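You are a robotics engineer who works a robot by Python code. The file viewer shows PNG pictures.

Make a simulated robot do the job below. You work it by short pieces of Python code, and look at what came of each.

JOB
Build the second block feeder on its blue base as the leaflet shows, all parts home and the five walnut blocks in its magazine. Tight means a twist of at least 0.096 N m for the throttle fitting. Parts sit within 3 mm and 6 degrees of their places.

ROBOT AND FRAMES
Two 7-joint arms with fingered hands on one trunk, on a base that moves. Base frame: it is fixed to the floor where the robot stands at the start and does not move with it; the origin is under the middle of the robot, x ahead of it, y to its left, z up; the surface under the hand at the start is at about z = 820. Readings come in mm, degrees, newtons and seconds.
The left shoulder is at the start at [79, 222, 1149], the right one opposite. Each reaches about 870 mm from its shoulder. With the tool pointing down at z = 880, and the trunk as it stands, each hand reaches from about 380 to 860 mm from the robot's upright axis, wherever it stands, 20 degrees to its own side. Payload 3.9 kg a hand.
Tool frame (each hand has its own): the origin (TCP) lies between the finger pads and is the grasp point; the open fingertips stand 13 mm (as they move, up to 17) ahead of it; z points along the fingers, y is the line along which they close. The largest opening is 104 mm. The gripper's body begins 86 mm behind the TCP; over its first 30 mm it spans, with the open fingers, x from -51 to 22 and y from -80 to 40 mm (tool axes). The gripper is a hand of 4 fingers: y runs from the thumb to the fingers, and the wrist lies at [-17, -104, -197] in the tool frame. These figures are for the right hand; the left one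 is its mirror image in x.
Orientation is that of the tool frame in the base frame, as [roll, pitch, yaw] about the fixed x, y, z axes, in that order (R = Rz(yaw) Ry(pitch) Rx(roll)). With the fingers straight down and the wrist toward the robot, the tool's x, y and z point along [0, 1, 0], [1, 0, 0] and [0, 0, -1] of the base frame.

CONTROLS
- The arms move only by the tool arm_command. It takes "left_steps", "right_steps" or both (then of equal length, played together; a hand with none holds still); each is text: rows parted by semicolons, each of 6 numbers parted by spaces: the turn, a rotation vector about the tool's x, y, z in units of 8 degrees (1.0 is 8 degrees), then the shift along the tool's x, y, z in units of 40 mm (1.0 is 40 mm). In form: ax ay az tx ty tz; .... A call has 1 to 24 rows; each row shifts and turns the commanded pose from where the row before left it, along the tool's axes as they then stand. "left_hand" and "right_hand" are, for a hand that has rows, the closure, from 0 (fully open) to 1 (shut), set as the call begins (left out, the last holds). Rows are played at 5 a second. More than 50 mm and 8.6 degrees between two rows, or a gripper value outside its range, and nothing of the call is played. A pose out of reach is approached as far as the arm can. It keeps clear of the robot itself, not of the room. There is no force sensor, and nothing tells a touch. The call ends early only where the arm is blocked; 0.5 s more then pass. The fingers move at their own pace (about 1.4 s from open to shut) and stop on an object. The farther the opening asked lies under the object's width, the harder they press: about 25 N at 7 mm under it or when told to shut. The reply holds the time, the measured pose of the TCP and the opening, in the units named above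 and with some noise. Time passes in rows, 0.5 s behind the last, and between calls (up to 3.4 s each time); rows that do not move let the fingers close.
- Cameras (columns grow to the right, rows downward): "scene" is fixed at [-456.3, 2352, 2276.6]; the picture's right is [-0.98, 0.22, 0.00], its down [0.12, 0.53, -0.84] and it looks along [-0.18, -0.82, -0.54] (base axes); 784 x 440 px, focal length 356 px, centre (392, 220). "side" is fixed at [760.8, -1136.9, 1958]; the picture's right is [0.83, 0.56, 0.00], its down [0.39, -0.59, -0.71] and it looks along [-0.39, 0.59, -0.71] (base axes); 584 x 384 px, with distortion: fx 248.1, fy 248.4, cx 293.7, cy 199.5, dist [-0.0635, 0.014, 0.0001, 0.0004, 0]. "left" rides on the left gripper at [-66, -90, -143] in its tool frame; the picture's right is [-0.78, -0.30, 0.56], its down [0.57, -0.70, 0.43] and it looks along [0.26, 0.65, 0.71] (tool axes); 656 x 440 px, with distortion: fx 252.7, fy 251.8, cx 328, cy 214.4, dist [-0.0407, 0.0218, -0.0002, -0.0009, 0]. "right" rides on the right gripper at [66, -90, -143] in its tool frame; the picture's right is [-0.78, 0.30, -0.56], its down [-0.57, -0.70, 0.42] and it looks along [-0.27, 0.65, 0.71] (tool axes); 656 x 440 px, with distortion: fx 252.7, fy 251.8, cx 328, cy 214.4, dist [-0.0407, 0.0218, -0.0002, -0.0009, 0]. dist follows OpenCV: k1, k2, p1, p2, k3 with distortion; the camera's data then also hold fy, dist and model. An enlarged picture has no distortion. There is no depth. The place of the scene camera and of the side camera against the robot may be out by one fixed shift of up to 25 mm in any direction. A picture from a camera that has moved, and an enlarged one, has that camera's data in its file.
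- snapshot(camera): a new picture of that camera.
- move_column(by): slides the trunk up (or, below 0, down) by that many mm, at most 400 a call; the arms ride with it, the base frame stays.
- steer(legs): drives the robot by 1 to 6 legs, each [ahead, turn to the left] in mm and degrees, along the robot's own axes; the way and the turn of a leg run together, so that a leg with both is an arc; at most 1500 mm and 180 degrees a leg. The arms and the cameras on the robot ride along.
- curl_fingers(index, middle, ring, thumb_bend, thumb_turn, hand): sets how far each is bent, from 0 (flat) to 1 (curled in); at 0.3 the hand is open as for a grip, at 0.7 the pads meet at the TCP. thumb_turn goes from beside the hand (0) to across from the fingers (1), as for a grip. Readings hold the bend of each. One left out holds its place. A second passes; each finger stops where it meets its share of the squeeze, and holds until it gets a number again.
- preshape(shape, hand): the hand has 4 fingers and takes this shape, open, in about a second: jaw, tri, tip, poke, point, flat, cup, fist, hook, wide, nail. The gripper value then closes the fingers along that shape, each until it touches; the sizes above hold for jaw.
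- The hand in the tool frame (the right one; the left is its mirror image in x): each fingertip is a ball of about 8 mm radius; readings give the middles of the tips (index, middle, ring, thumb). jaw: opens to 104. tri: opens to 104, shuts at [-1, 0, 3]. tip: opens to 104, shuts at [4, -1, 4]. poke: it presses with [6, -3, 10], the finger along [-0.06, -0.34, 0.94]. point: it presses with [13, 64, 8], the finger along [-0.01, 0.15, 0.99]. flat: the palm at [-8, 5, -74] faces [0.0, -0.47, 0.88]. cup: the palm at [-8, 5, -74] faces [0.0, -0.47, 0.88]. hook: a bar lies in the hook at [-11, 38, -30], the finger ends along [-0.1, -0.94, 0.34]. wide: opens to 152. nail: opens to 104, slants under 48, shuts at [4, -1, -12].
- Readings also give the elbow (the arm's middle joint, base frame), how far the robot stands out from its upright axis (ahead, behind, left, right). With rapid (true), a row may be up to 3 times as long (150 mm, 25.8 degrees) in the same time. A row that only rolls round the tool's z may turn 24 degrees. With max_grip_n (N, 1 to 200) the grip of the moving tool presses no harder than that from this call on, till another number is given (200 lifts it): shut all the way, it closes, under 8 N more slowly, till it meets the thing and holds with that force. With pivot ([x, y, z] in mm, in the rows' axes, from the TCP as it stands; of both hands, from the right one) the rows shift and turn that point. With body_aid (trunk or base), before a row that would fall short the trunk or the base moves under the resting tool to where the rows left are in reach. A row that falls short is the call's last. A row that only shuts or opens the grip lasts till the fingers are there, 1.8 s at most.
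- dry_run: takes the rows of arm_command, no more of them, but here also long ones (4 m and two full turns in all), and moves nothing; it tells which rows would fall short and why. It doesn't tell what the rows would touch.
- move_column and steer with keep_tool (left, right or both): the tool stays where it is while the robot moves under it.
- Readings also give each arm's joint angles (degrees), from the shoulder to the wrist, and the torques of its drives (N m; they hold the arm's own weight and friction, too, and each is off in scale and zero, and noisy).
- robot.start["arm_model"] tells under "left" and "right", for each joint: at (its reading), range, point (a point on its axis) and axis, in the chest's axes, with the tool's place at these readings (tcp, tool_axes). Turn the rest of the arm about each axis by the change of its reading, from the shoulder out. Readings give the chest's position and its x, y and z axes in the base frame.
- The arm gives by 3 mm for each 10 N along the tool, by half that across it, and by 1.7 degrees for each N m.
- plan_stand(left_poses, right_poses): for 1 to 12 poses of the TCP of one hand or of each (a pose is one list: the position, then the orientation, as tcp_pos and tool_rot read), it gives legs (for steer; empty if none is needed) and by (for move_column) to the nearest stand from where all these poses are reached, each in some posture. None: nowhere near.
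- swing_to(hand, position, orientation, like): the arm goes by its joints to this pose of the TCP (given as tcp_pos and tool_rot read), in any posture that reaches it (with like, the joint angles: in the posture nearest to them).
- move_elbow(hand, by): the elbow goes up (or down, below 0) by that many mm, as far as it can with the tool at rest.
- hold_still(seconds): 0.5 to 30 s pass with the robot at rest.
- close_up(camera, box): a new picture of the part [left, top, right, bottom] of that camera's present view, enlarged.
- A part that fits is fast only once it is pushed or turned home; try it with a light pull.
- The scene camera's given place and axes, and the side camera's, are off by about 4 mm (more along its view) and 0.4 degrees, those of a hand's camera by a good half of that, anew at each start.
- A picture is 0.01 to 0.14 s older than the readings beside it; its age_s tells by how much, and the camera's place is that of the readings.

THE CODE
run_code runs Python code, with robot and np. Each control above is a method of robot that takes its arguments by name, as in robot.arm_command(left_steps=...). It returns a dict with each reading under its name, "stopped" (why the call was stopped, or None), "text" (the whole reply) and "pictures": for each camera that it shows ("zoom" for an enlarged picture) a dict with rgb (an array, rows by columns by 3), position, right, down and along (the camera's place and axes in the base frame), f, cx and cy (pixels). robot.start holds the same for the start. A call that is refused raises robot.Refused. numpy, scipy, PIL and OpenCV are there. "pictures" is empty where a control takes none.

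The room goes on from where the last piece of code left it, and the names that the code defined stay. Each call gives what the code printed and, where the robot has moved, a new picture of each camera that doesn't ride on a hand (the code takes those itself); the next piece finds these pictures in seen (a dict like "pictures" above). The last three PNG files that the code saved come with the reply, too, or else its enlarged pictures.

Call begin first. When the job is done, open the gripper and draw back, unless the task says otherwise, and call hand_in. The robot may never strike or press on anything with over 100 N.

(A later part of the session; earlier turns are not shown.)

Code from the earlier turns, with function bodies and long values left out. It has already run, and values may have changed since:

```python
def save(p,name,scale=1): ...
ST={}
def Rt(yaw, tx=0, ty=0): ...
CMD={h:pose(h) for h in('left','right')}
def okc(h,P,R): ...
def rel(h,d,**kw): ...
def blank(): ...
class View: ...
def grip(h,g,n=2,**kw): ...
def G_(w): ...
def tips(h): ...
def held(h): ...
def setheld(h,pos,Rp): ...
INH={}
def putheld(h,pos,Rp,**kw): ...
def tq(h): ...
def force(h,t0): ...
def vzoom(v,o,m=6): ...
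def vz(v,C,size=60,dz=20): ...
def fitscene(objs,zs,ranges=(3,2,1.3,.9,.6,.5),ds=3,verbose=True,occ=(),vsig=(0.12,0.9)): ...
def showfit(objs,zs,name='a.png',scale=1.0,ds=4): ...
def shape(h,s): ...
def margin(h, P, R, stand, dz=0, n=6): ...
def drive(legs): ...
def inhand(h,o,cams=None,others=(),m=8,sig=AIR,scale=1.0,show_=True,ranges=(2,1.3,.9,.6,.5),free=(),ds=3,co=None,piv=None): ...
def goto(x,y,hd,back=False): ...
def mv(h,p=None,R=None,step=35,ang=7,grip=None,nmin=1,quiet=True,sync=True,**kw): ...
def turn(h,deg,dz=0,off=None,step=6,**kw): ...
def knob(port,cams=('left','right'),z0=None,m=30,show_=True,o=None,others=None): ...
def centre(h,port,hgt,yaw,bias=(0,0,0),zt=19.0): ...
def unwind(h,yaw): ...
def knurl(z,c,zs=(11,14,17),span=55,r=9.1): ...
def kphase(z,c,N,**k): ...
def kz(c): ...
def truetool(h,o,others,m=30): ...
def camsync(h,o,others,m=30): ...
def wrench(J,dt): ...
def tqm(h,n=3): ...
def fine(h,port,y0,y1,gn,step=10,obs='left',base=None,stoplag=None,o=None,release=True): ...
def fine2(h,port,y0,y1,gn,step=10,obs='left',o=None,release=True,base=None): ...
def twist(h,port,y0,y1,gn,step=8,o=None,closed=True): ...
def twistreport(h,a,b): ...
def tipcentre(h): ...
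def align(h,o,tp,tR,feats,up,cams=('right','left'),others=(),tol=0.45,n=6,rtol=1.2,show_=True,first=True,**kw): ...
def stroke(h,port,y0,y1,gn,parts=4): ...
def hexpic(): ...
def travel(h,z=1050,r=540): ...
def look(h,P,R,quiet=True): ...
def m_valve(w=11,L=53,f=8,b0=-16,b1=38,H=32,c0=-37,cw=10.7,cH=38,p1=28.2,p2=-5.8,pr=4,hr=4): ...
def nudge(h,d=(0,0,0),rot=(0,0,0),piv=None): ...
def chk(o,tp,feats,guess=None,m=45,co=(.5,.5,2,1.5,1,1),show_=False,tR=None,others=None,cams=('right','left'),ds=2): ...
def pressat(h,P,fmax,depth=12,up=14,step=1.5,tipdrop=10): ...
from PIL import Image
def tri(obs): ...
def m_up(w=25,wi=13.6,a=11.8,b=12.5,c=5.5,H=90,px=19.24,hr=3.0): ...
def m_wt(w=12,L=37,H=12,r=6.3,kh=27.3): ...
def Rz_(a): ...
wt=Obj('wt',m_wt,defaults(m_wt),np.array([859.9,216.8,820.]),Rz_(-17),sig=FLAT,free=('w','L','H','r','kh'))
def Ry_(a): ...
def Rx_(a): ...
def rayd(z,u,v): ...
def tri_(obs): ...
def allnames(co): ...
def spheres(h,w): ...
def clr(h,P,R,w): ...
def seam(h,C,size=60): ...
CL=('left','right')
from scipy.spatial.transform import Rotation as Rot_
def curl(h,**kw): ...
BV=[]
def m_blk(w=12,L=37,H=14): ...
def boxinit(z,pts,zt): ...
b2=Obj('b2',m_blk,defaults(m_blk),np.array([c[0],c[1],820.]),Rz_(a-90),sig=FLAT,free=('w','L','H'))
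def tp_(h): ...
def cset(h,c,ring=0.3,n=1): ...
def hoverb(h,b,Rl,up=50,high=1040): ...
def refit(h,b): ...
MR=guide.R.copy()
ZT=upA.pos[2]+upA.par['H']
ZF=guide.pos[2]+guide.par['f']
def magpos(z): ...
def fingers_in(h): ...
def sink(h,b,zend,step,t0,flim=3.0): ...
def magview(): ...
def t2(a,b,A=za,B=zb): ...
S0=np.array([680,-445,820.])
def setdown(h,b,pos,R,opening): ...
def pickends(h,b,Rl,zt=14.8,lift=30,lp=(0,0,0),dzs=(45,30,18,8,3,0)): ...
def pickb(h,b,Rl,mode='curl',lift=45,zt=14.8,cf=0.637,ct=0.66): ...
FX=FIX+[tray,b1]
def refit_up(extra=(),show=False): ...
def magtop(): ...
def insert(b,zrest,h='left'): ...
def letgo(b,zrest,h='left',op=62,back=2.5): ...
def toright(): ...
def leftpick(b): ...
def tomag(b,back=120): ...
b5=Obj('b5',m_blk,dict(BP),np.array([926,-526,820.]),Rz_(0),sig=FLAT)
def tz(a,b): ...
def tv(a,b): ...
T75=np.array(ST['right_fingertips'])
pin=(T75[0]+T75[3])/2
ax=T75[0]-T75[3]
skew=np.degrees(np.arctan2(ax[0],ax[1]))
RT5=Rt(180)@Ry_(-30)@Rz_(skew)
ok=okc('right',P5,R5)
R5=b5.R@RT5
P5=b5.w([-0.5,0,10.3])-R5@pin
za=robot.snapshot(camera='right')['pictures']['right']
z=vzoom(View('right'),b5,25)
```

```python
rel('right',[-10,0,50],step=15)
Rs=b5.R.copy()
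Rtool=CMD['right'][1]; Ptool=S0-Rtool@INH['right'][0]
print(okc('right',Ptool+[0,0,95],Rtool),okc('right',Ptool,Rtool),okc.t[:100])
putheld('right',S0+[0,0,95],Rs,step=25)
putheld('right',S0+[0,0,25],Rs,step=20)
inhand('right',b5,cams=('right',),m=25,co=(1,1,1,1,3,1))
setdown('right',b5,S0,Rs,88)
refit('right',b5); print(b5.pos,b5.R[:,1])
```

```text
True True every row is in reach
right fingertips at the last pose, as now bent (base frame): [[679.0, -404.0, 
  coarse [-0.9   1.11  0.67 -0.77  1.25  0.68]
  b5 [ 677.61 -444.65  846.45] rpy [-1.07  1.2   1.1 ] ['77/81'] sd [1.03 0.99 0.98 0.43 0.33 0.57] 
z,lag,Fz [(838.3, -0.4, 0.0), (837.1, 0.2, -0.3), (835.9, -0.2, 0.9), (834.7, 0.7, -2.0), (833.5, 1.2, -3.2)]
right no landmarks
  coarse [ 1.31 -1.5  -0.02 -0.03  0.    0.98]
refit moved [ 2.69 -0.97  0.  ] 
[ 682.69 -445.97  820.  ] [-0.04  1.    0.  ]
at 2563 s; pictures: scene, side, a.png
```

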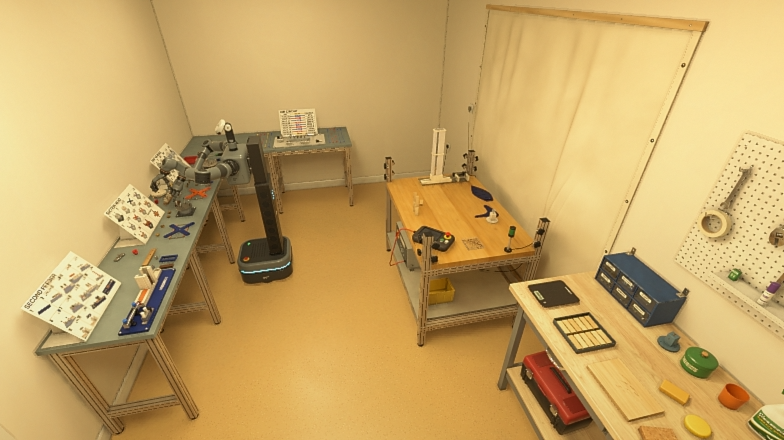

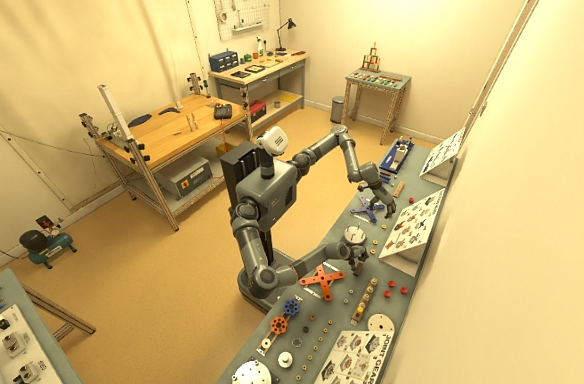

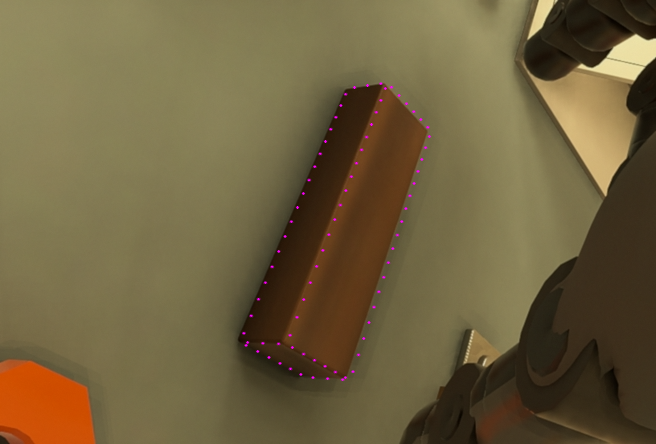

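```python
rel('right',[0,0,150]); mv('right',[640,-620,1060],Rt(120)); mv('right',[610,-800,1060],Rt(70)); shape('right','tri')
P=b5.w([0,0,14.8]); R=b5.R@Rt(90)
print(margin('left',P,R,(124,-479,0)),clr('left',P,R,47))
cset('left',0.54)
hoverb('left',b5,Rt(90),high=1040)
save(robot.snapshot(camera='left')['pictures']['left'],'b.png',1.3)
```

```text
(31, [61, 47, -80, 113, 30, -76, 91]) {'wall': (214, 7), 'S': (87, 13), 'L': (870, 13), 'bench': (0, 3)}
left w 44.5 [0.54, 0.54, 0.31, 0.51, 1.0] [[-7.9, 28.7, 4.6], [10.6, 28.8, 2.8], [35.2, 59.1, 0.0], [0.2, -29.8, 2.6]]
left no landmarks
  coarse [ 0.91  2.34  0.02  0.   -0.01  0.12]
  b5 [ 683.81 -443.63  820.  ] rpy [0.03 0.02 2.25] ['70/71'] sd [1.01 0.99 0.38 0.19 0.18 0.23] 
moved [1.13 2.34 0.  ]
at 2580 s; pictures: scene, side, a.png, b.png
```

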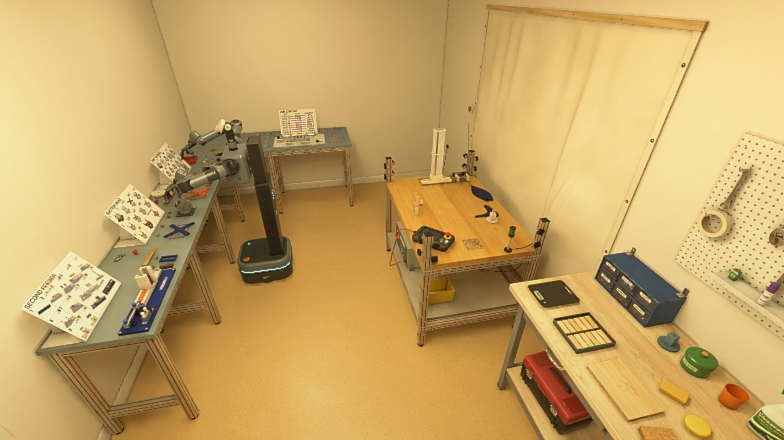

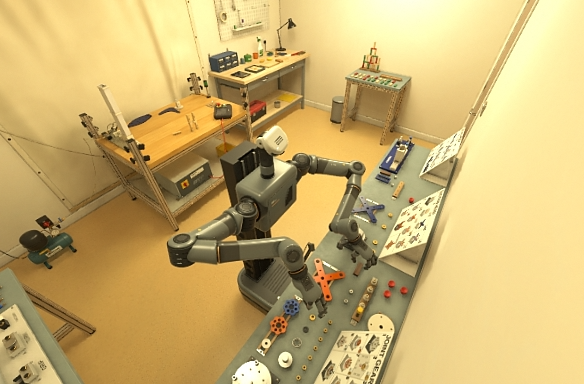

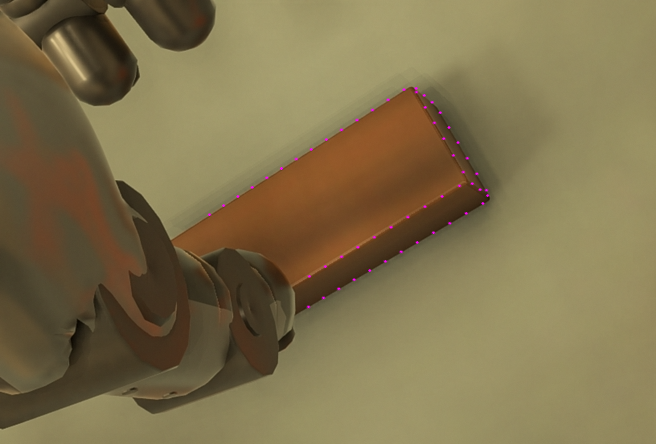

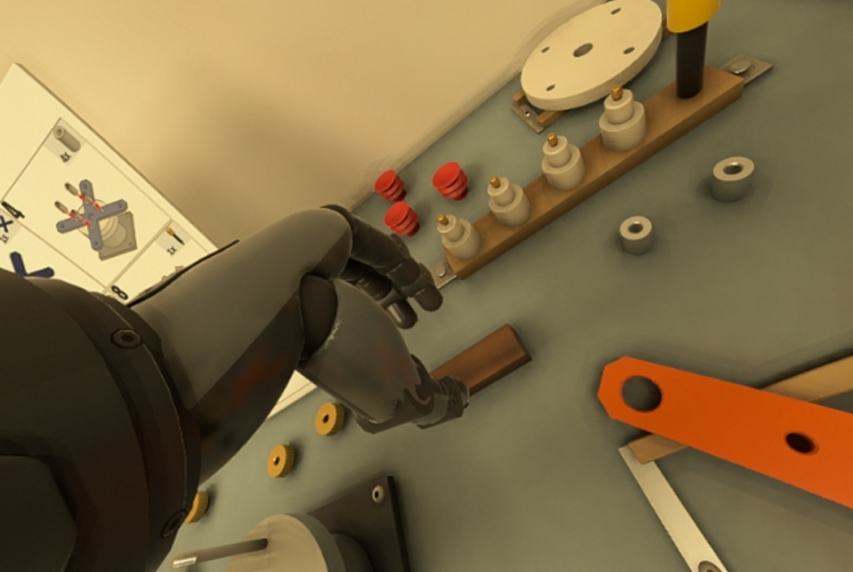

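```python
b5.pos=b5.pos+b5.R@np.array([0,0.5,0])
pickb('left',b5,Rt(90))
rel('left',[0,0,170]); travel('left',z=1060); travel('right',z=1060)
tomag(b5)
refit_up([b5])
res=insert(b5,ZF+43.8); print(res, CMD['left'][0], (CMD['left'][0]+CMD['left'][1]@INH['left'][0])[2]-(ZF+43.8))
zs=[vz(View(h),held('left')[0]+[0,0,20],130) for h in CL]
Image.fromarray(np.hstack([z['rgb'] for z in zs])).resize((1968,666)).save('b.png')
```

```text
left w 30.9 [0.59, 0.59, 0.3, 0.53, 1.0] [[-8.8, 21.8, 3.7], [11.2, 22.3, 2.9], [35.3, 59.6, -0.2], [-0.5, -23.1, 2.7]]
left w 22.2 [0.62, 0.62, 0.3, 0.66, 1.0] [[-8.1, 16.1, 4.9], [10.2, 17.6, 4.8], [35.3, 59.6, -0.2], [0.6, -18.7, 4.5]]
left no landmarks
left w 22.2 [0.62, 0.62, 0.3, 0.66, 1.0] [[-8.1, 16.1, 4.9], [10.2, 17.6, 4.8], [35.3, 59.6, -0.2], [0.6, -18.7, 4.5]]
stand [   4.1 -483.9    0.5] chest [1.9, -480.1, 1148.9] 0.19
stand [   4.7 -481.4   89.6] chest [5.9, -478.7, 1148.3] 89.7
stand [ 14.8 604.1  89.2] chest [15.7, 601.7, 1148.6] 89.2
stand [ 11.5 600.7  -1. ] chest [14.8, 603.0, 1147.9] -1.17
  coarse [-0.4   1.9  -1.26  0.14 -0.41  0.14]
  b5 [569.82 572.16 965.54] rpy [-0.3  -0.51 -0.64] ['59/59', '47/67'] sd [0.27 0.14 0.24 0.29 0.36 0.34] 
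  upA (fixed) ['94/198', '92/145']
  upB (fixed) ['72/101', '146/201']
  guide (fixed) ['131/171', '176/213']
[ 0.16  1.69 12.93]
INH [ 3.25 -0.27 16.74] [-0.51 -0.15  0.3 ]
tips in block [[16.5, -11.3, 11.7], [17.5, 8.0, 11.2], [59.9, 32.3, 16.5], [-18.3, -2.8, 12.4]]
left loc ['L0', 'L1'] [-0.05  0.03  0.   -0.47 -1.15  1.02] rms 0.05
right loc ['L0', 'L1'] [ 0.02 -0.09 -0.08  1.01 -1.47  0.48] rms 0.06
upA [-0.23  0.09  0.36] [-0.02  0.02 -0.23] top [ -0.55 -38.2   -0.91]
upB [-0.26  0.09  0.67] [ 0.3  -0.04  0.39] top [-0.27 38.54 -0.77]
target [-0.41  0.17  0.  ]
 align 0 [[0.29, -0.61, 4.67], [0.2, -0.61, 4.26]] rot [ 0.31  0.16 -0.07] ['79/81', '66/90']
 align 1 [[0.2, -0.62, 4.73], [0.15, -0.62, 4.27]] rot [ 0.35  0.23 -0.04] ['79/80', '64/86']
 align 2 [[-0.53, -0.46, 4.51], [-0.56, -0.46, 3.98]] rot [ 0.4   0.19 -0.02] ['80/81', '68/89']
 align 3 [[-0.58, -0.66, 4.46], [-0.53, -0.66, 3.88]] rot [0.45 0.23 0.04] ['80/81', '63/88']
 align 4 [[-0.45, -0.61, 4.34], [-0.44, -0.61, 3.8]] rot [0.42 0.23 0.01] ['80/81', '66/89']
 align 5 [[-0.04, 0.14, 5.0], [-0.03, 0.14, 4.48]] rot [0.4  0.28 0.01] ['78/80', '72/92']
[(957.3, [-0.1, 0.1, 0.4]), (955.8, [-0.9, 0.4, 0.7]), (954.3, [-0.1, 0.2, 0.2]), (952.8, [-0.6, 0.4, 0.7]), (951.3, [-0.7, 0.5, 0.9]), (949.8, [-0.3, 0.2, 0.3]), (948.3, [-0.1, 0.2, 0.1]), (946.8, [-0.5, 0.1, 0.5]), (945.3, [-1.0, 0.4, 0.8])]
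[(944.6, [0.4, -0.2, -0.2]), (940.6, [-0.1, -0.2, 0.2]), (936.6, [0.6, -0.3, -0.6]), (932.6, [0.5, -0.3, -0.3]), (928.6, [-0.1, -0.2, -0.1])]
[(924.6, [-0.1, 0.1, 0.2]), (920.6, [-0.3, 0.2, 0.6]), (916.6, [-1.2, 0.6, 0.9]), (912.6, [-0.6, 0.3, 0.7]), (908.6, [-1.4, 0.6, 1.3])]
[(904.6, [0.9, -0.3, -0.8]), (900.6, [1.0, -0.4, -0.9])]
[(898.1, [-0.2, 0.0, 0.2]), (896.6, [-0.2, 0.1, 0.1]), (895.1, [-0.4, 0.1, 0.3]), (893.6, [-0.5, 0.1, 0.0]), (892.1, [-0.4, 0.2, -1.7]), (890.6, [-1.2, 0.1, -3.7])]
touch [570.12 568.52 904.73] -1.0
left no landmarks
right loc ['L0', 'L1'] [ 0.02 -0.08 -0.07  0.82 -1.52  0.53] rms 0.06
at 2685 s; pictures: scene, side, a.png, b.png
```

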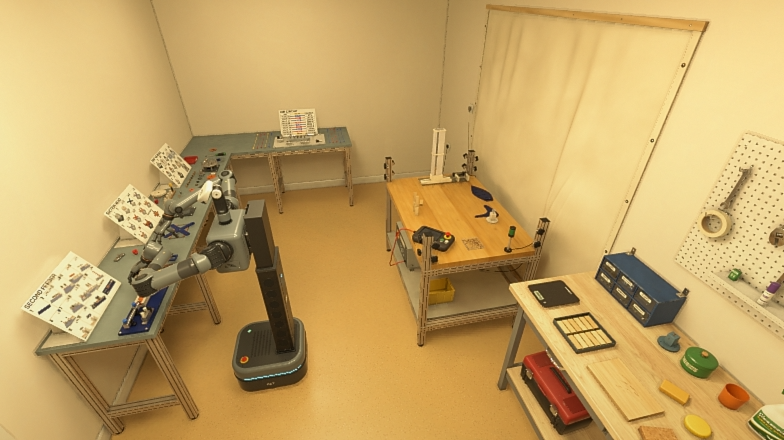

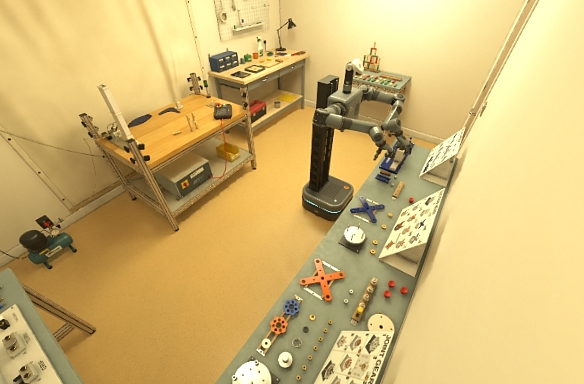

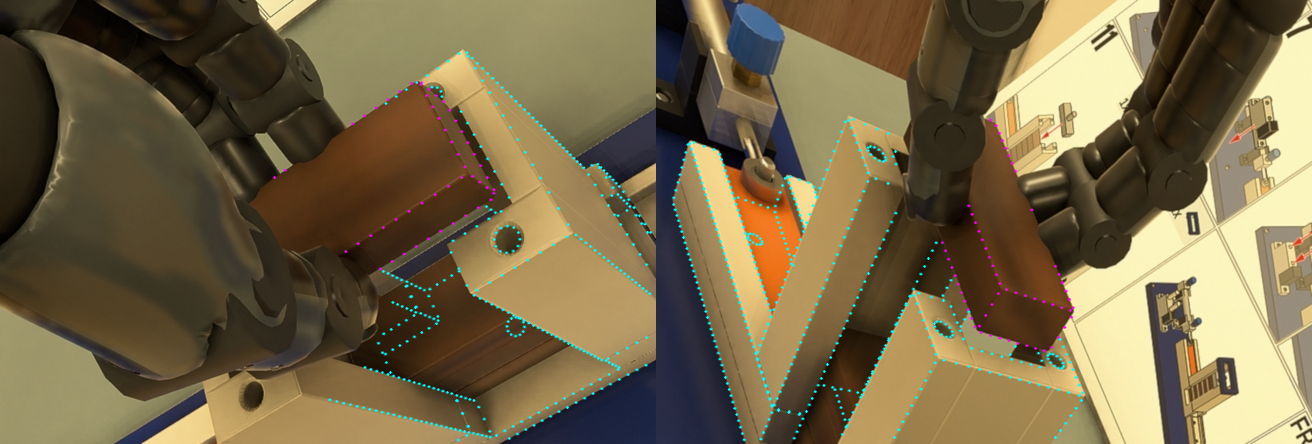

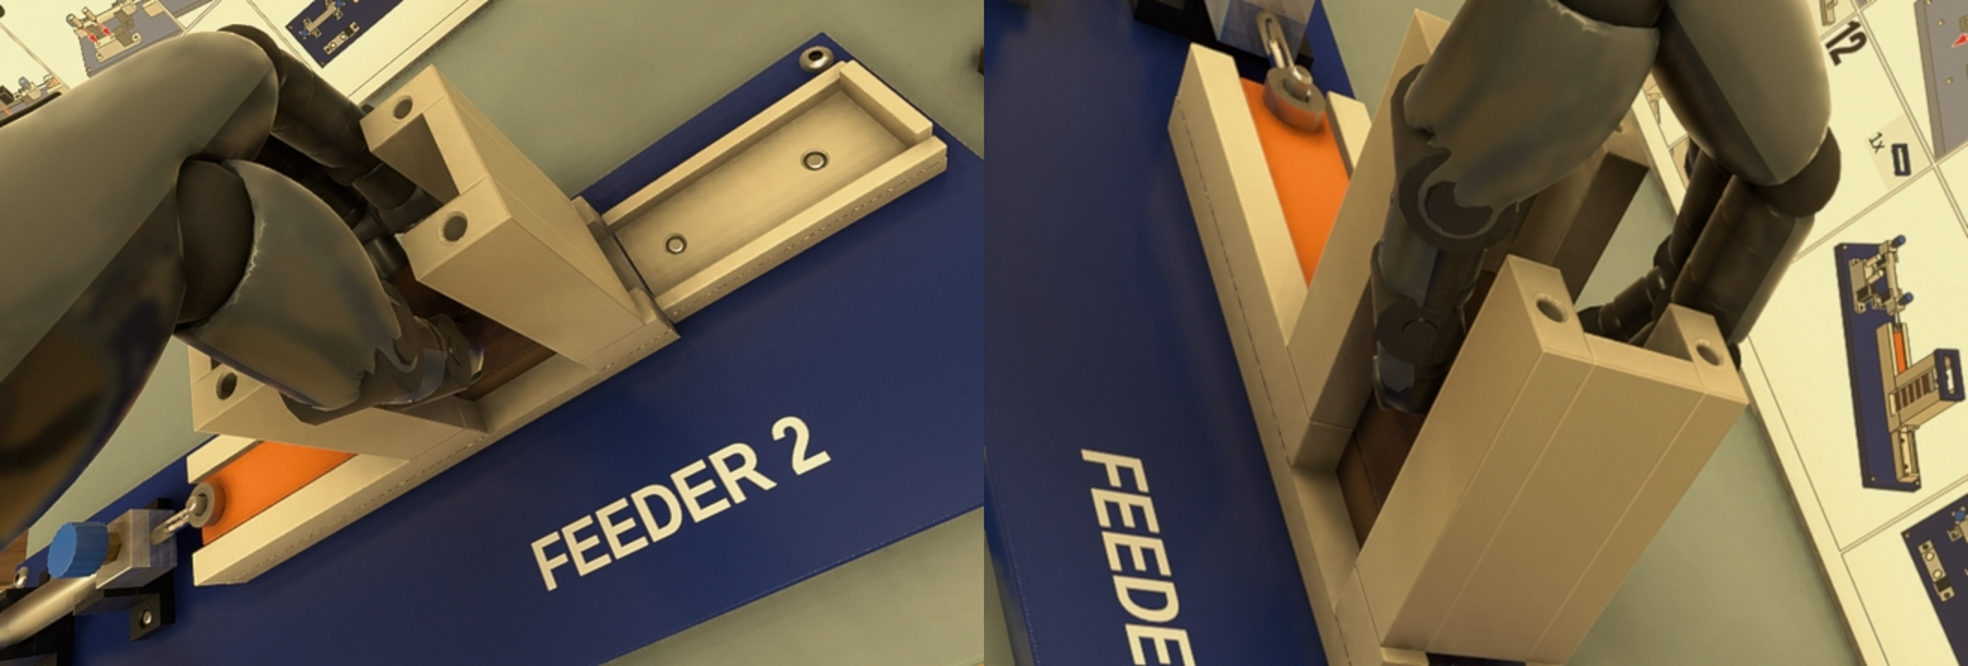

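```python
def letgo(b,zrest,h='left',op=62,back=2.5):
    rel(h,[0,0,back],sync=False)
    for i in range(5):
        grip(h,G_(op),3)
        if ST[h+'_grip_width']>op-5: break
    tips(h)
    while CMD[h][0][2]<ZT+45:
        t0=tq(h); rel(h,[0,0,20],step=10,sync=False); F=force(h,t0)
        assert np.linalg.norm(F)<7,F
    zs=magview()
    b.pos=magpos(zrest); b.R=MR.copy(); b.sig=(1,1,1,1,1,1)
    fitscene([b]+FX,zs,verbose=False); print(b.name,'err',b.pos-magpos(zrest),np.degrees(Rot_.from_matrix(b.R@MR.T).as_rotvec())); showfit([b],zs,'b.png',scale=1.3)
    b.fixed=True; FX.append(b)
letgo(b5,ZF+44,back=1.2)
rel('left',[0,0,40]); travel('left',z=1060)
shape('right','tip'); grip('right',G_(88),3)
RTe=Rt(180)@Rz_(skew)
R=b2.R@RTe; P=b2.w([0,0,10.5])-R@pin
print(okc('right',P,R),P,R[:,1])
mv('right',P+[0,0,130],R); mv('right',P+[0,0,55],R,step=20)
refit('right',b2); print(b2.pos)
```

```text
left w 62.9 [[-9.6, 38.8, 4.5], [11.4, 38.7, 4.3], [35.3, 59.6, -0.2], [0.4, -40.0, 2.7]] tq [16.43, 2.67, 8.65, 0.99, -1.47, 0.02, 0.2]
left loc ['L0', 'L1'] [ 0.05  0.02  0.02 -0.29  0.34  0.59] rms 0.03
right loc ['L0', 'L1'] [ 0.02 -0.09 -0.08  0.93 -1.55  0.52] rms 0.06
b5 err [-0.48  0.39  0.72] [ 0.21 -0.25 -0.31]
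True [539.29 375.55 834.09] [ 1.   -0.05 -0.  ]
right no landmarks
  coarse [ 0.17  0.9   0.01  0.   -0.01  0.05]
refit moved [ 0.21  0.87 -0.17] 
[538.81 382.38 820.  ]
at 2710 s; pictures: scene, side, b.png, a.png
```

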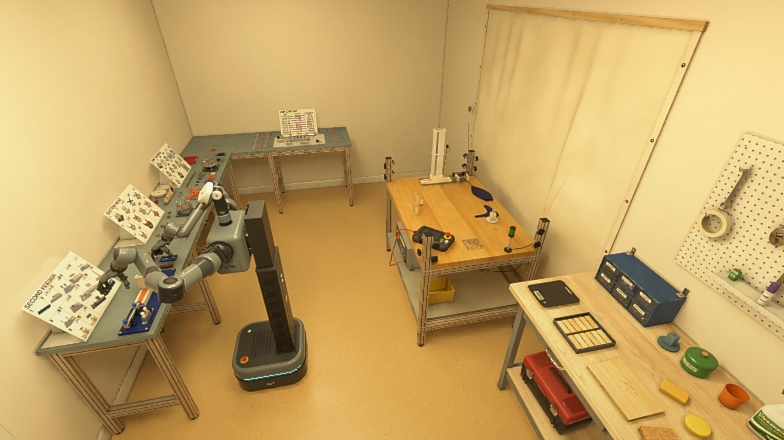

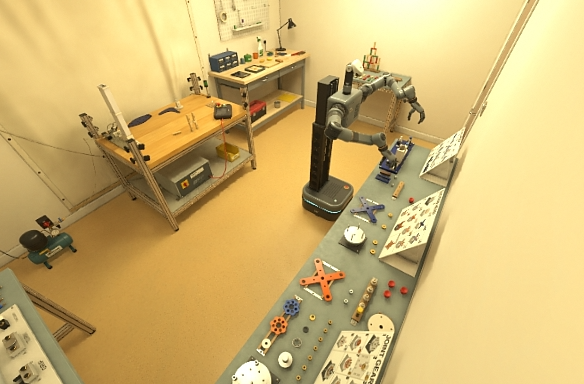

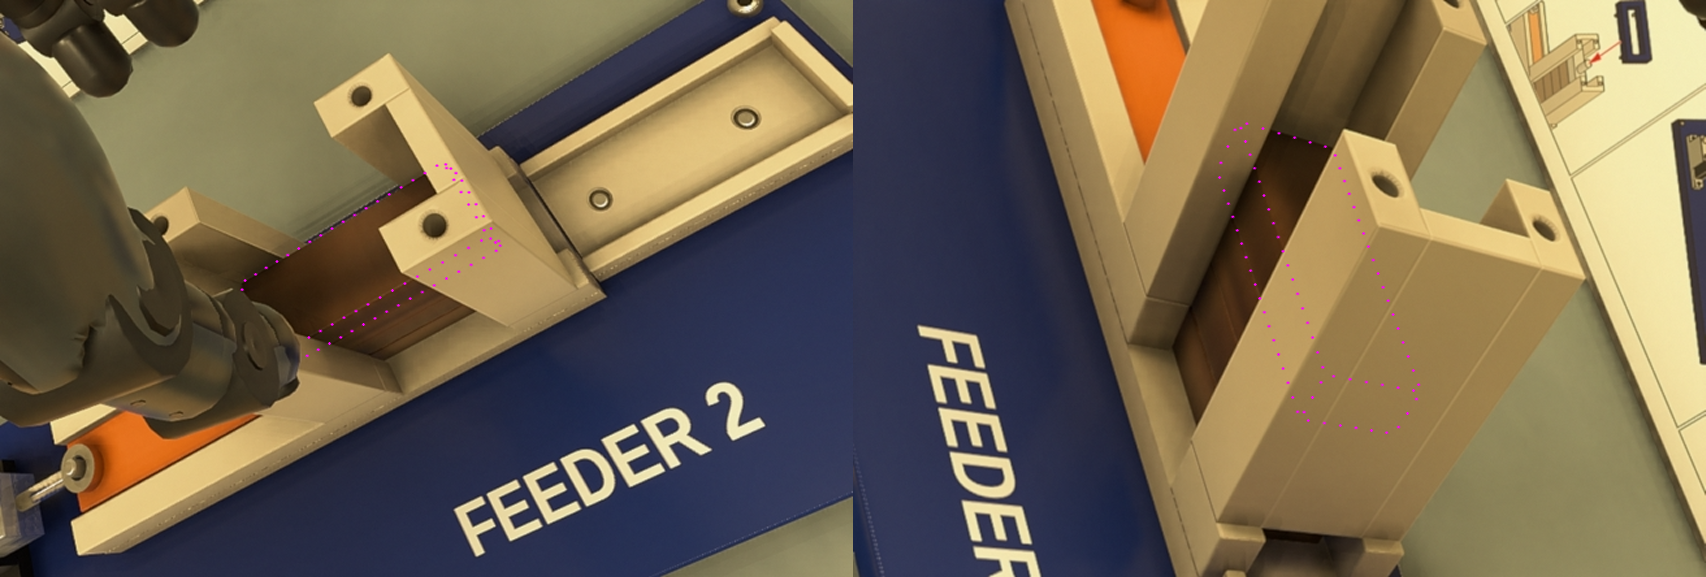

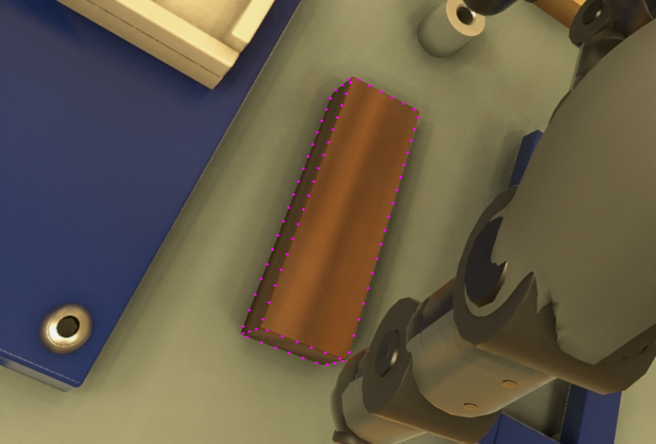

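```python
sp,e=tri_([(BV[0][1],1075-656,78),(BV[1][1],992-656,477-444)]); print('spacer top',sp,e)
R=b2.R@RTe; P=b2.w([-1.0,-1.5,10.5])-R@pin
dmin=99
for q,r_ in (((11,50,4),10),((11.5,58,-14),11),((12,62,-35),12),((-14,22,-32),11)):
    W=P+R@np.array(q); d=np.linalg.norm([max(np.hypot(*(W-sp)[:2])-7,0),max(W[2]-sp[2],0)])-r_; dmin=min(dmin,d); print(q,W,round(d,1))
if dmin>2:
    for i,dz in enumerate((45,32,20,10,4,0)):
        t0=tq('right'); mv('right',P+[0,0,dz],R,step=8); F=force('right',t0); print(dz,F)
        assert i==0 or F[2]>-4
    save(robot.snapshot(camera='right')['pictures']['right'],'a.png',1.5)
    grip('right',G_(79),2); grip('right',G_(66),4); tips('right')
    setheld('right',b2.pos,b2.R)
    rel('right',[0,0,10],step=5); rel('right',[0,0,50],step=12); tips('right')
    b2.pos,b2.R=held('right')
    z=vzoom(View('right'),b2,40); showfit([b2],[z],'b.png')
```

```text
spacer top [616.22 369.85 841.85] [0.03, 0.03]
(11, 50, 4) [588.38 385.9  829.9 ] 15.1
(11.5, 58, -14) [596.39 386.02 847.9 ] 8.5
(12, 62, -35) [600.41 386.33 868.9 ] 19.3
(-14, 22, -32) [559.23 362.26 865.9 ] 44.9
45 [ 0.24 -0.03 -0.27]
32 [-1.38 -0.78  0.39]
20 [ 0.66  0.74 -0.58]
10 [-0.51 -0.35  0.77]
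4 [-0.71  0.21  0.64]
0 [ 0.04 -0.23  0.17]
right w 70.8 [[9.8, 40.1, 3.4], [-11.5, -1.6, -57.2], [-30.1, -4.4, -63.9], [-0.5, -44.0, 3.4]] tq [13.04, 4.2, 8.58, 1.17, -1.28, 0.11, 0.01]
right w 70.9 [[9.9, 40.7, 4.1], [-11.5, -1.6, -57.2], [-30.1, -4.4, -63.9], [-0.1, -44.5, 3.1]] tq [12.98, 3.32, 8.86, 0.22, -1.28, 0.08, 0.04]
right no landmarks
at 2720 s; pictures: scene, side, a.png, b.png
```

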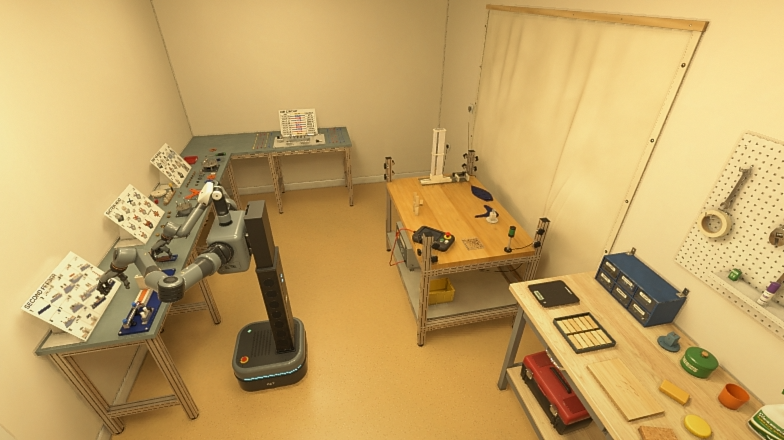

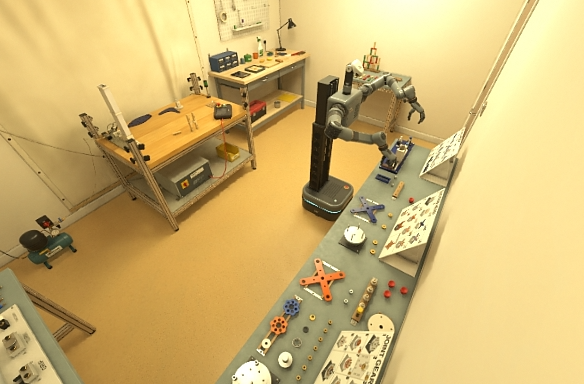

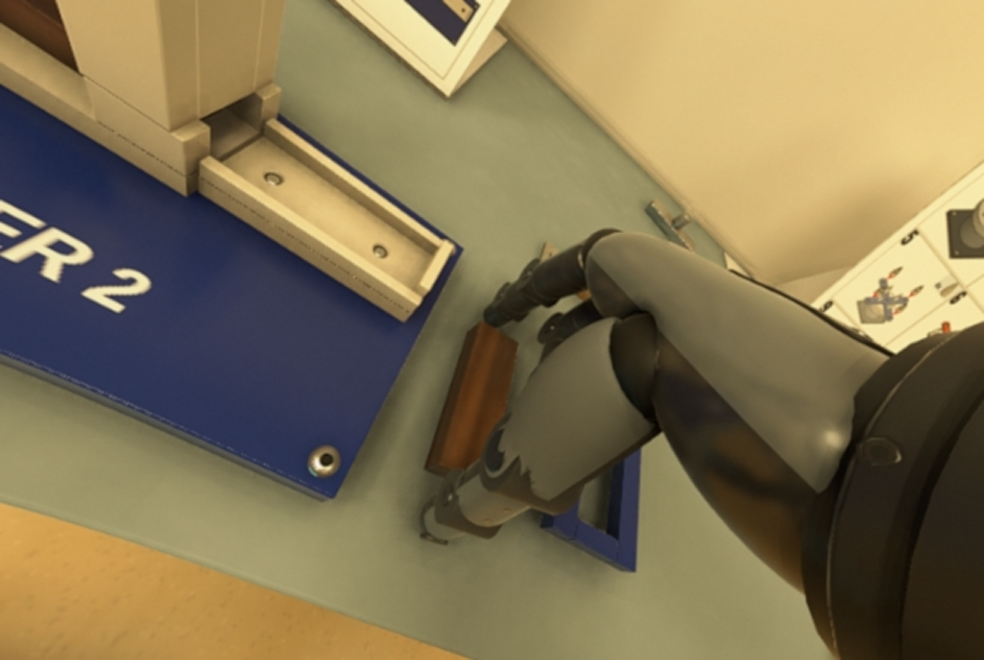

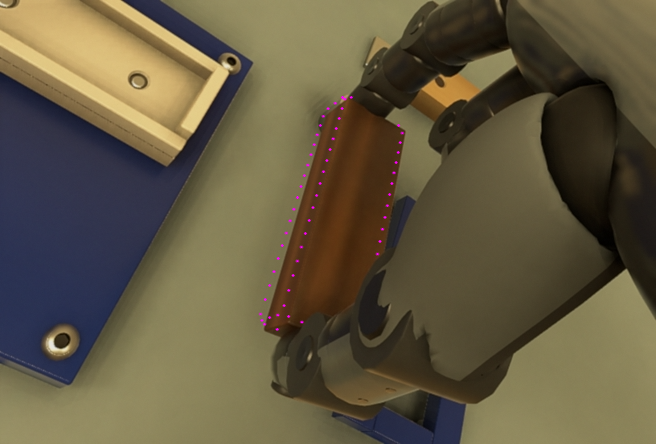

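```python
S1=np.array([730,396,820.]); Rs=b2.R.copy()
Rtool=CMD['right'][1]; Ptool=S1-Rtool@INH['right'][0]
print(okc('right',Ptool,Rtool),clr('right',Ptool,Rtool,88))
putheld('right',S1+[0,0,60],Rs,step=25)
putheld('right',S1+[0,0,22],Rs,step=20)
inhand('right',b2,cams=('right',),m=25,co=(1,1,1,1,3,1))
setdown('right',b2,S1,Rz_(-86),88)
refit('right',b2)
rel('right',[-40,-60,150]); travel('right',z=1060); shape('right','tri')
goto(120,480,0)
cset('left',0.54)
hoverb('left',b2,Rt(90),high=1040)
```

```text
True {'wall': (156, 5), 'S': (249, 13), 'L': (62, 7), 'bench': (-1, 3)}
  coarse [ 0.24 -2.35  1.89  1.26  0.1   1.25]
  b2 [730.34 394.18 843.85] rpy [  0.47   2.33 -84.74] ['62/69'] sd [1.02 0.96 1.09 0.59 0.77 0.32] 
z,lag,Fz [(835.9, -0.8, 0.0), (834.7, -0.7, -0.7), (833.5, 0.4, -0.9), (832.3, 1.4, -2.4), (831.1, 1.8, -4.8)]
right no landmarks
  coarse [-0.68 -1.6   0.01 -0.01 -0.02 -0.23]
refit moved [-0.51 -1.76  0.  ] 
stand [ 14.8 598.9 -48.7] chest [13.9, 602.6, 1149.6] -48.82
stand [122.2 480.6 -48.7] chest [121.9, 480.1, 1148.5] -48.83
stand [123.9 481.   -0.2] chest [122.1, 479.8, 1149.7] -0.14
left w 44.2 [0.54, 0.54, 0.3, 0.51, 1.0] [[-8.2, 27.6, 4.2], [10.6, 29.3, 4.8], [35.2, 59.6, 1.3], [-0.1, -29.6, 3.1]]
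left no landmarks
  coarse [-1.89  0.49  0.01 -0.   -0.02  0.07]
  b2 [727.76 394.19 819.89] rpy [  0.01   0.08 -86.42] ['74/78'] sd [0.99 1.01 0.38 0.19 0.19 0.22] 
moved [-1.73 -0.05  0.  ]
at 2750 s; pictures: scene, side, a.png
```

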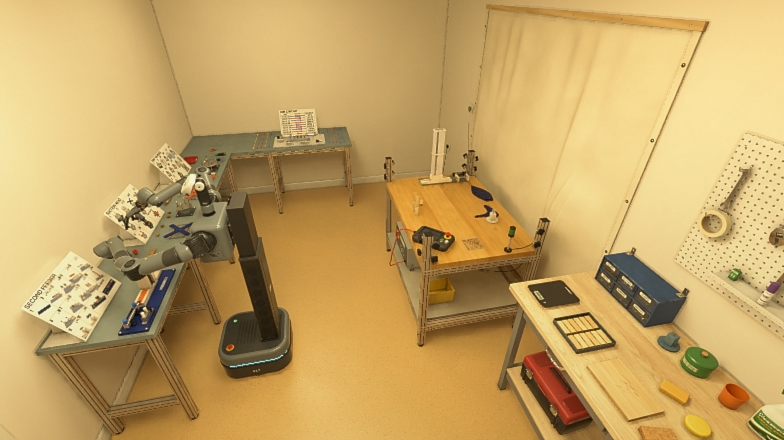

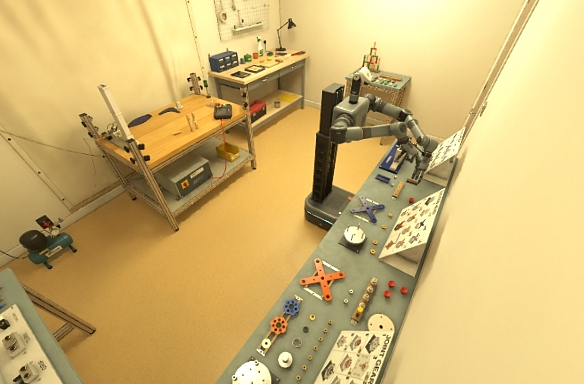

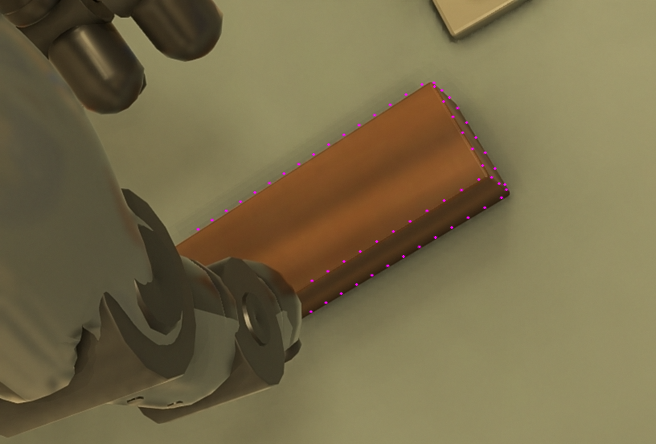

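```python
b2.pos=b2.pos+b2.R@np.array([0,1.3,0])
pickb('left',b2,Rt(90))
rel('left',[-30,0,170]); travel('left',z=1060)
tomag(b2,back=110)
refit_up([b2])
res=insert(b2,ZF+59); print(res, CMD['left'][0], (CMD['left'][0]+CMD['left'][1]@INH['left'][0])[2]-(ZF+59))
zs=[vz(View(h),held('left')[0]+[0,0,20],130) for h in CL]
Image.fromarray(np.hstack([z['rgb'] for z in zs])).resize((1968,666)).save('b.png')
```

```text
left w 31.5 [0.59, 0.59, 0.3, 0.54, 1.0] [[-8.4, 22.5, 4.1], [11.7, 21.5, 3.9], [35.2, 59.6, 1.3], [-0.2, -23.3, 2.4]]
left w 21.9 [0.64, 0.64, 0.3, 0.66, 1.0] [[-8.1, 16.0, 3.6], [10.7, 15.2, 3.1], [35.2, 59.6, 1.3], [1.0, -19.9, 3.9]]
left no landmarks
left w 22.0 [0.64, 0.64, 0.3, 0.66, 1.0] [[-8.1, 16.0, 3.6], [10.7, 15.2, 3.1], [35.2, 59.6, 1.3], [1.1, -20.0, 4.6]]
stand [ 10.9 484.8  -0.1] chest [9.0, 481.3, 1151.4] -0.17
stand [ 10.1 484.6  90.2] chest [10.6, 480.9, 1149.9] 90.32
stand [ 10.8 598.1  90.5] chest [10.2, 601.3, 1150.6] 90.34
stand [ 11.4 597.4  -0.1] chest [10.9, 599.8, 1150.4] -0.01
  coarse [-2.03  1.43 -0.21  1.45 -3.42 -0.72]
  b2 [569.05 572.32 966.88] rpy [ 1.24 -4.96 -1.37] ['59/61', '54/71'] sd [0.19 0.13 0.17 0.21 0.35 0.24] 
  upA (fixed) ['145/211', '98/145']
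  upB (fixed) ['73/97', '147/200']
  guide (fixed) ['122/161', '173/212']
[-0.61  1.85 14.27]
INH [ 2.74 -0.93 15.14] [-4.89  1.31  0.87]
tips in block [[16.6, -10.7, 9.4], [17.0, 8.5, 10.4], [61.0, 33.6, 7.9], [-18.1, -1.7, 12.2]]
left loc ['L0', 'L1'] [ 0.05  0.07 -0.01 -0.99  0.36  0.4 ] rms 0.02
right loc ['L0', 'L1'] [-0.09  0.03 -0.06 -0.13 -2.01 -0.54] rms 0.03
upA [-0.35  0.04  0.3 ] [-0.03  0.05 -0.29] top [ -0.62 -38.23  -0.96]
upB [-0.18  0.17  0.55] [0.28 0.03 0.38] top [-0.09 38.65 -0.9 ]
target [-0.35  0.21  0.  ]
 align 0 [[-0.65, 0.41, 4.97], [-0.18, 0.4, 4.7]] rot [0.21 0.56 0.36] ['83/84', '70/97']
 align 1 [[0.18, -1.16, 4.65], [0.57, -1.16, 4.36]] rot [0.22 0.73 0.3 ] ['79/82', '68/94']
 align 2 [[0.78, 0.06, 4.4], [0.55, 0.07, 4.1]] rot [ 0.24  0.77 -0.18] ['83/83', '68/94']
 align 3 [[0.9, 0.14, 4.25], [0.56, 0.15, 4.04]] rot [ 0.17  0.72 -0.26] ['80/82', '72/95']
 align 4 [[0.29, 0.17, 4.01], [0.03, 0.17, 3.74]] rot [ 0.21  0.51 -0.19] ['83/83', '70/94']
[(956.5, [0.9, -0.7, -0.8]), (955.0, [0.5, -0.5, -0.3]), (953.5, [0.8, -0.7, -0.8]), (952.0, [0.4, -0.6, -0.6]), (950.5, [0.5, -0.5, -0.5]), (949.0, [0.7, -0.6, -0.6]), (947.5, [0.0, -0.3, 0.2]), (946.0, [-1.0, -0.1, 0.5])]
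[(944.6, [1.5, -0.6, -1.0]), (940.6, [0.9, -0.3, -0.8]), (936.6, [1.0, -0.4, -0.5]), (932.6, [0.8, -0.4, -0.6]), (928.6, [0.2, -0.3, -0.8])]
[(924.6, [0.6, -0.3, 0.1]), (920.6, [0.6, -0.3, 0.3]), (916.6, [0.6, -0.1, 0.4])]
[(913.3, [-0.2, -0.1, -0.4]), (911.8, [-0.1, -0.2, -0.0]), (910.3, [0.2, -0.2, -0.2]), (908.8, [-0.2, -0.0, -0.3]), (907.3, [-0.5, 0.1, -1.1]), (905.8, [-0.5, -0.1, -3.4])]
touch [571.   568.59 919.05] -1.0
left no landmarks
right loc ['L0', 'L1'] [-0.02 -0.06 -0.03  0.72 -0.28  0.09] rms 0.01
at 2794 s; pictures: scene, side, a.png, b.png
```

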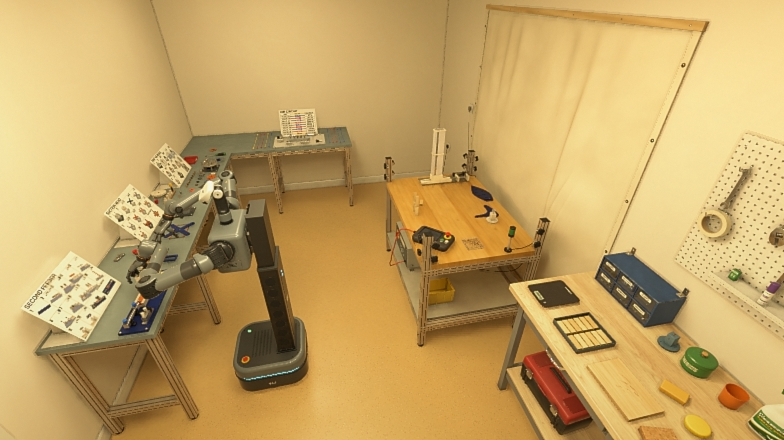

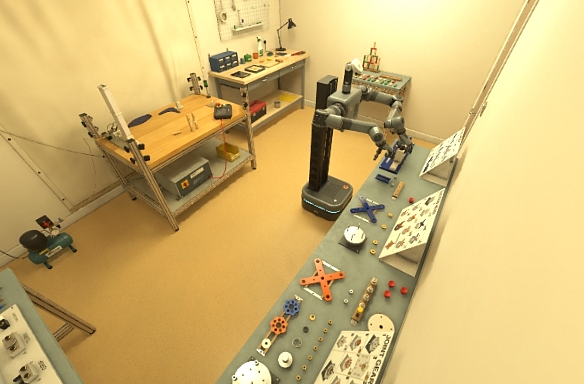

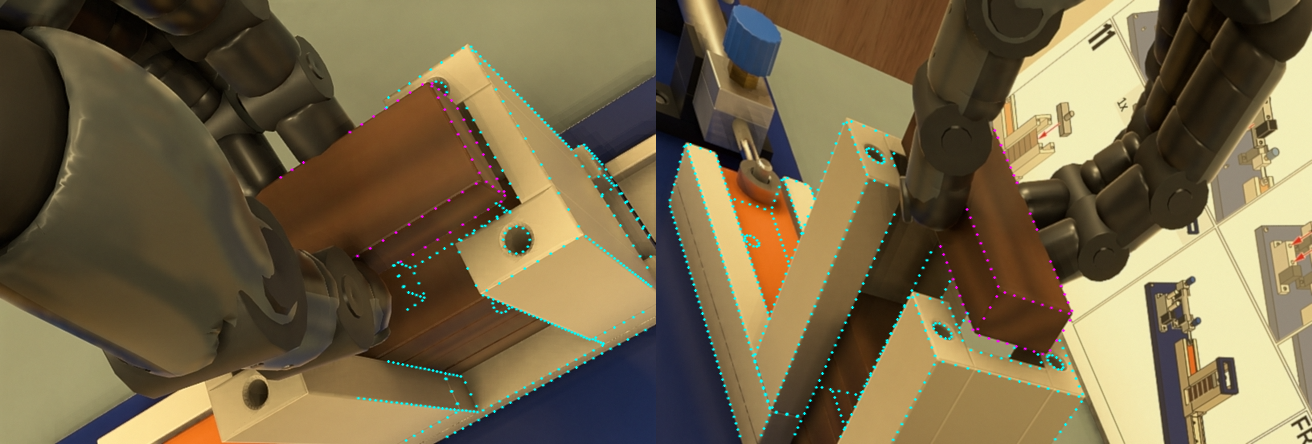

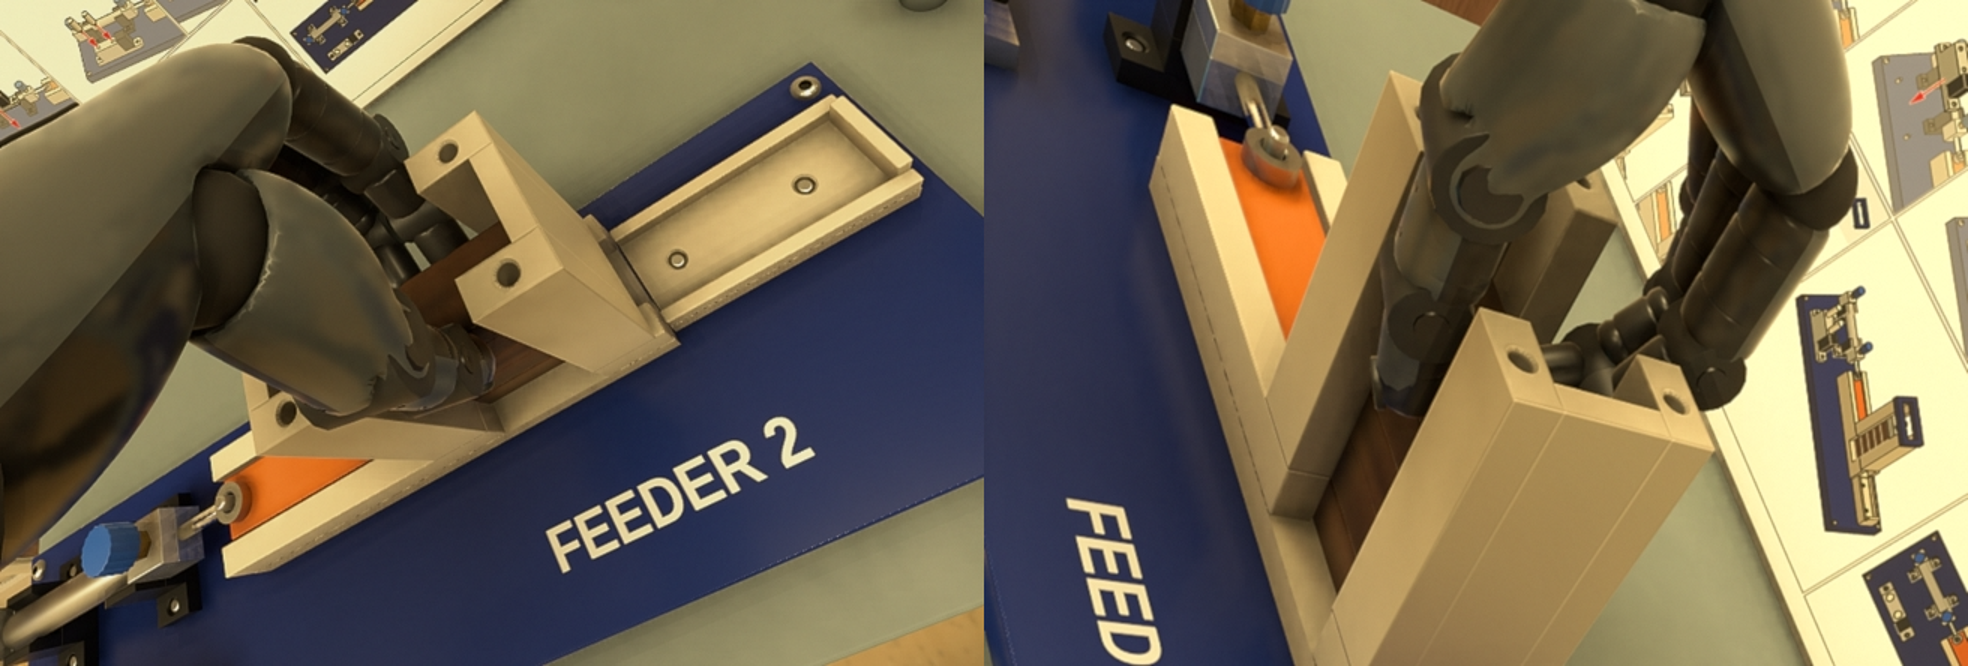

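```python
letgo(b2,ZF+59.3,back=1.2)
rel('left',[0,0,40]); travel('left',z=1060); rel('right',[0,0,70]); travel('right',z=1060)
shape('left','tri'); grip('left',G_(36),3)
R=wt.R@Rt(90); P=wt.w([0,0,24])
print([(s,margin('left',P,R,s)) for s in [(130,240,0),(130,160,0),(130,320,0)]],clr('left',P,R,36))
goto(15,200,0); drive([[115,0]])
print(okc('left',P,R))
mv('left',[800,230,1020],R); mv('left',P+[0,0,45],R,step=25)
refit('left',wt); print(wt.pos,wt.R[:,1])
```

```text
left w 62.5 [[-9.3, 38.9, 3.9], [10.9, 39.2, 3.9], [35.2, 59.6, 1.3], [0.2, -40.7, 2.5]] tq [16.73, 2.52, 8.88, 0.9, -1.46, 0.14, 0.23]
left loc ['L0', 'L1'] [ 0.13  0.07  0.01 -0.82  0.99  1.63] rms 0.04
right loc ['L0', 'L1'] [-0.02 -0.05 -0.03  0.67 -0.28  0.07] rms 0.01
b2 err [-0.61 -0.36  0.26] [ 0.13 -0.31 -0.34]
[((130, 240, 0), (47, [86, 26, -100, 66, 66, -39, 60])), ((130, 160, 0), (55, [62, 32, -64, 72, 47, -54, 40])), ((130, 320, 0), None)] {'wall': (38, 13), 'S': (95, 24), 'L': (179, 25), 'bench': (8, 4)}
stand [  9.9 601.8 -89.7] chest [9.9, 598.1, 1152.6] -89.61
stand [ 13.  198.1 -89.3] chest [12.6, 200.0, 1151.6] -89.38
stand [ 14.3 202.7   0.7] chest [15.6, 202.0, 1151.1] 0.48
stand [126.9 203.9   0.5] chest [130.7, 202.3, 1151.8] 0.49
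True
left no landmarks
  coarse [ 1.07  0.44  0.   -0.01  0.    1.09]
refit moved [1.03 0.35 0.18] 
[861.09 217.65 820.  ] [0.28 0.96 0.  ]
at 2827 s; pictures: scene, side, b.png, a.png
```

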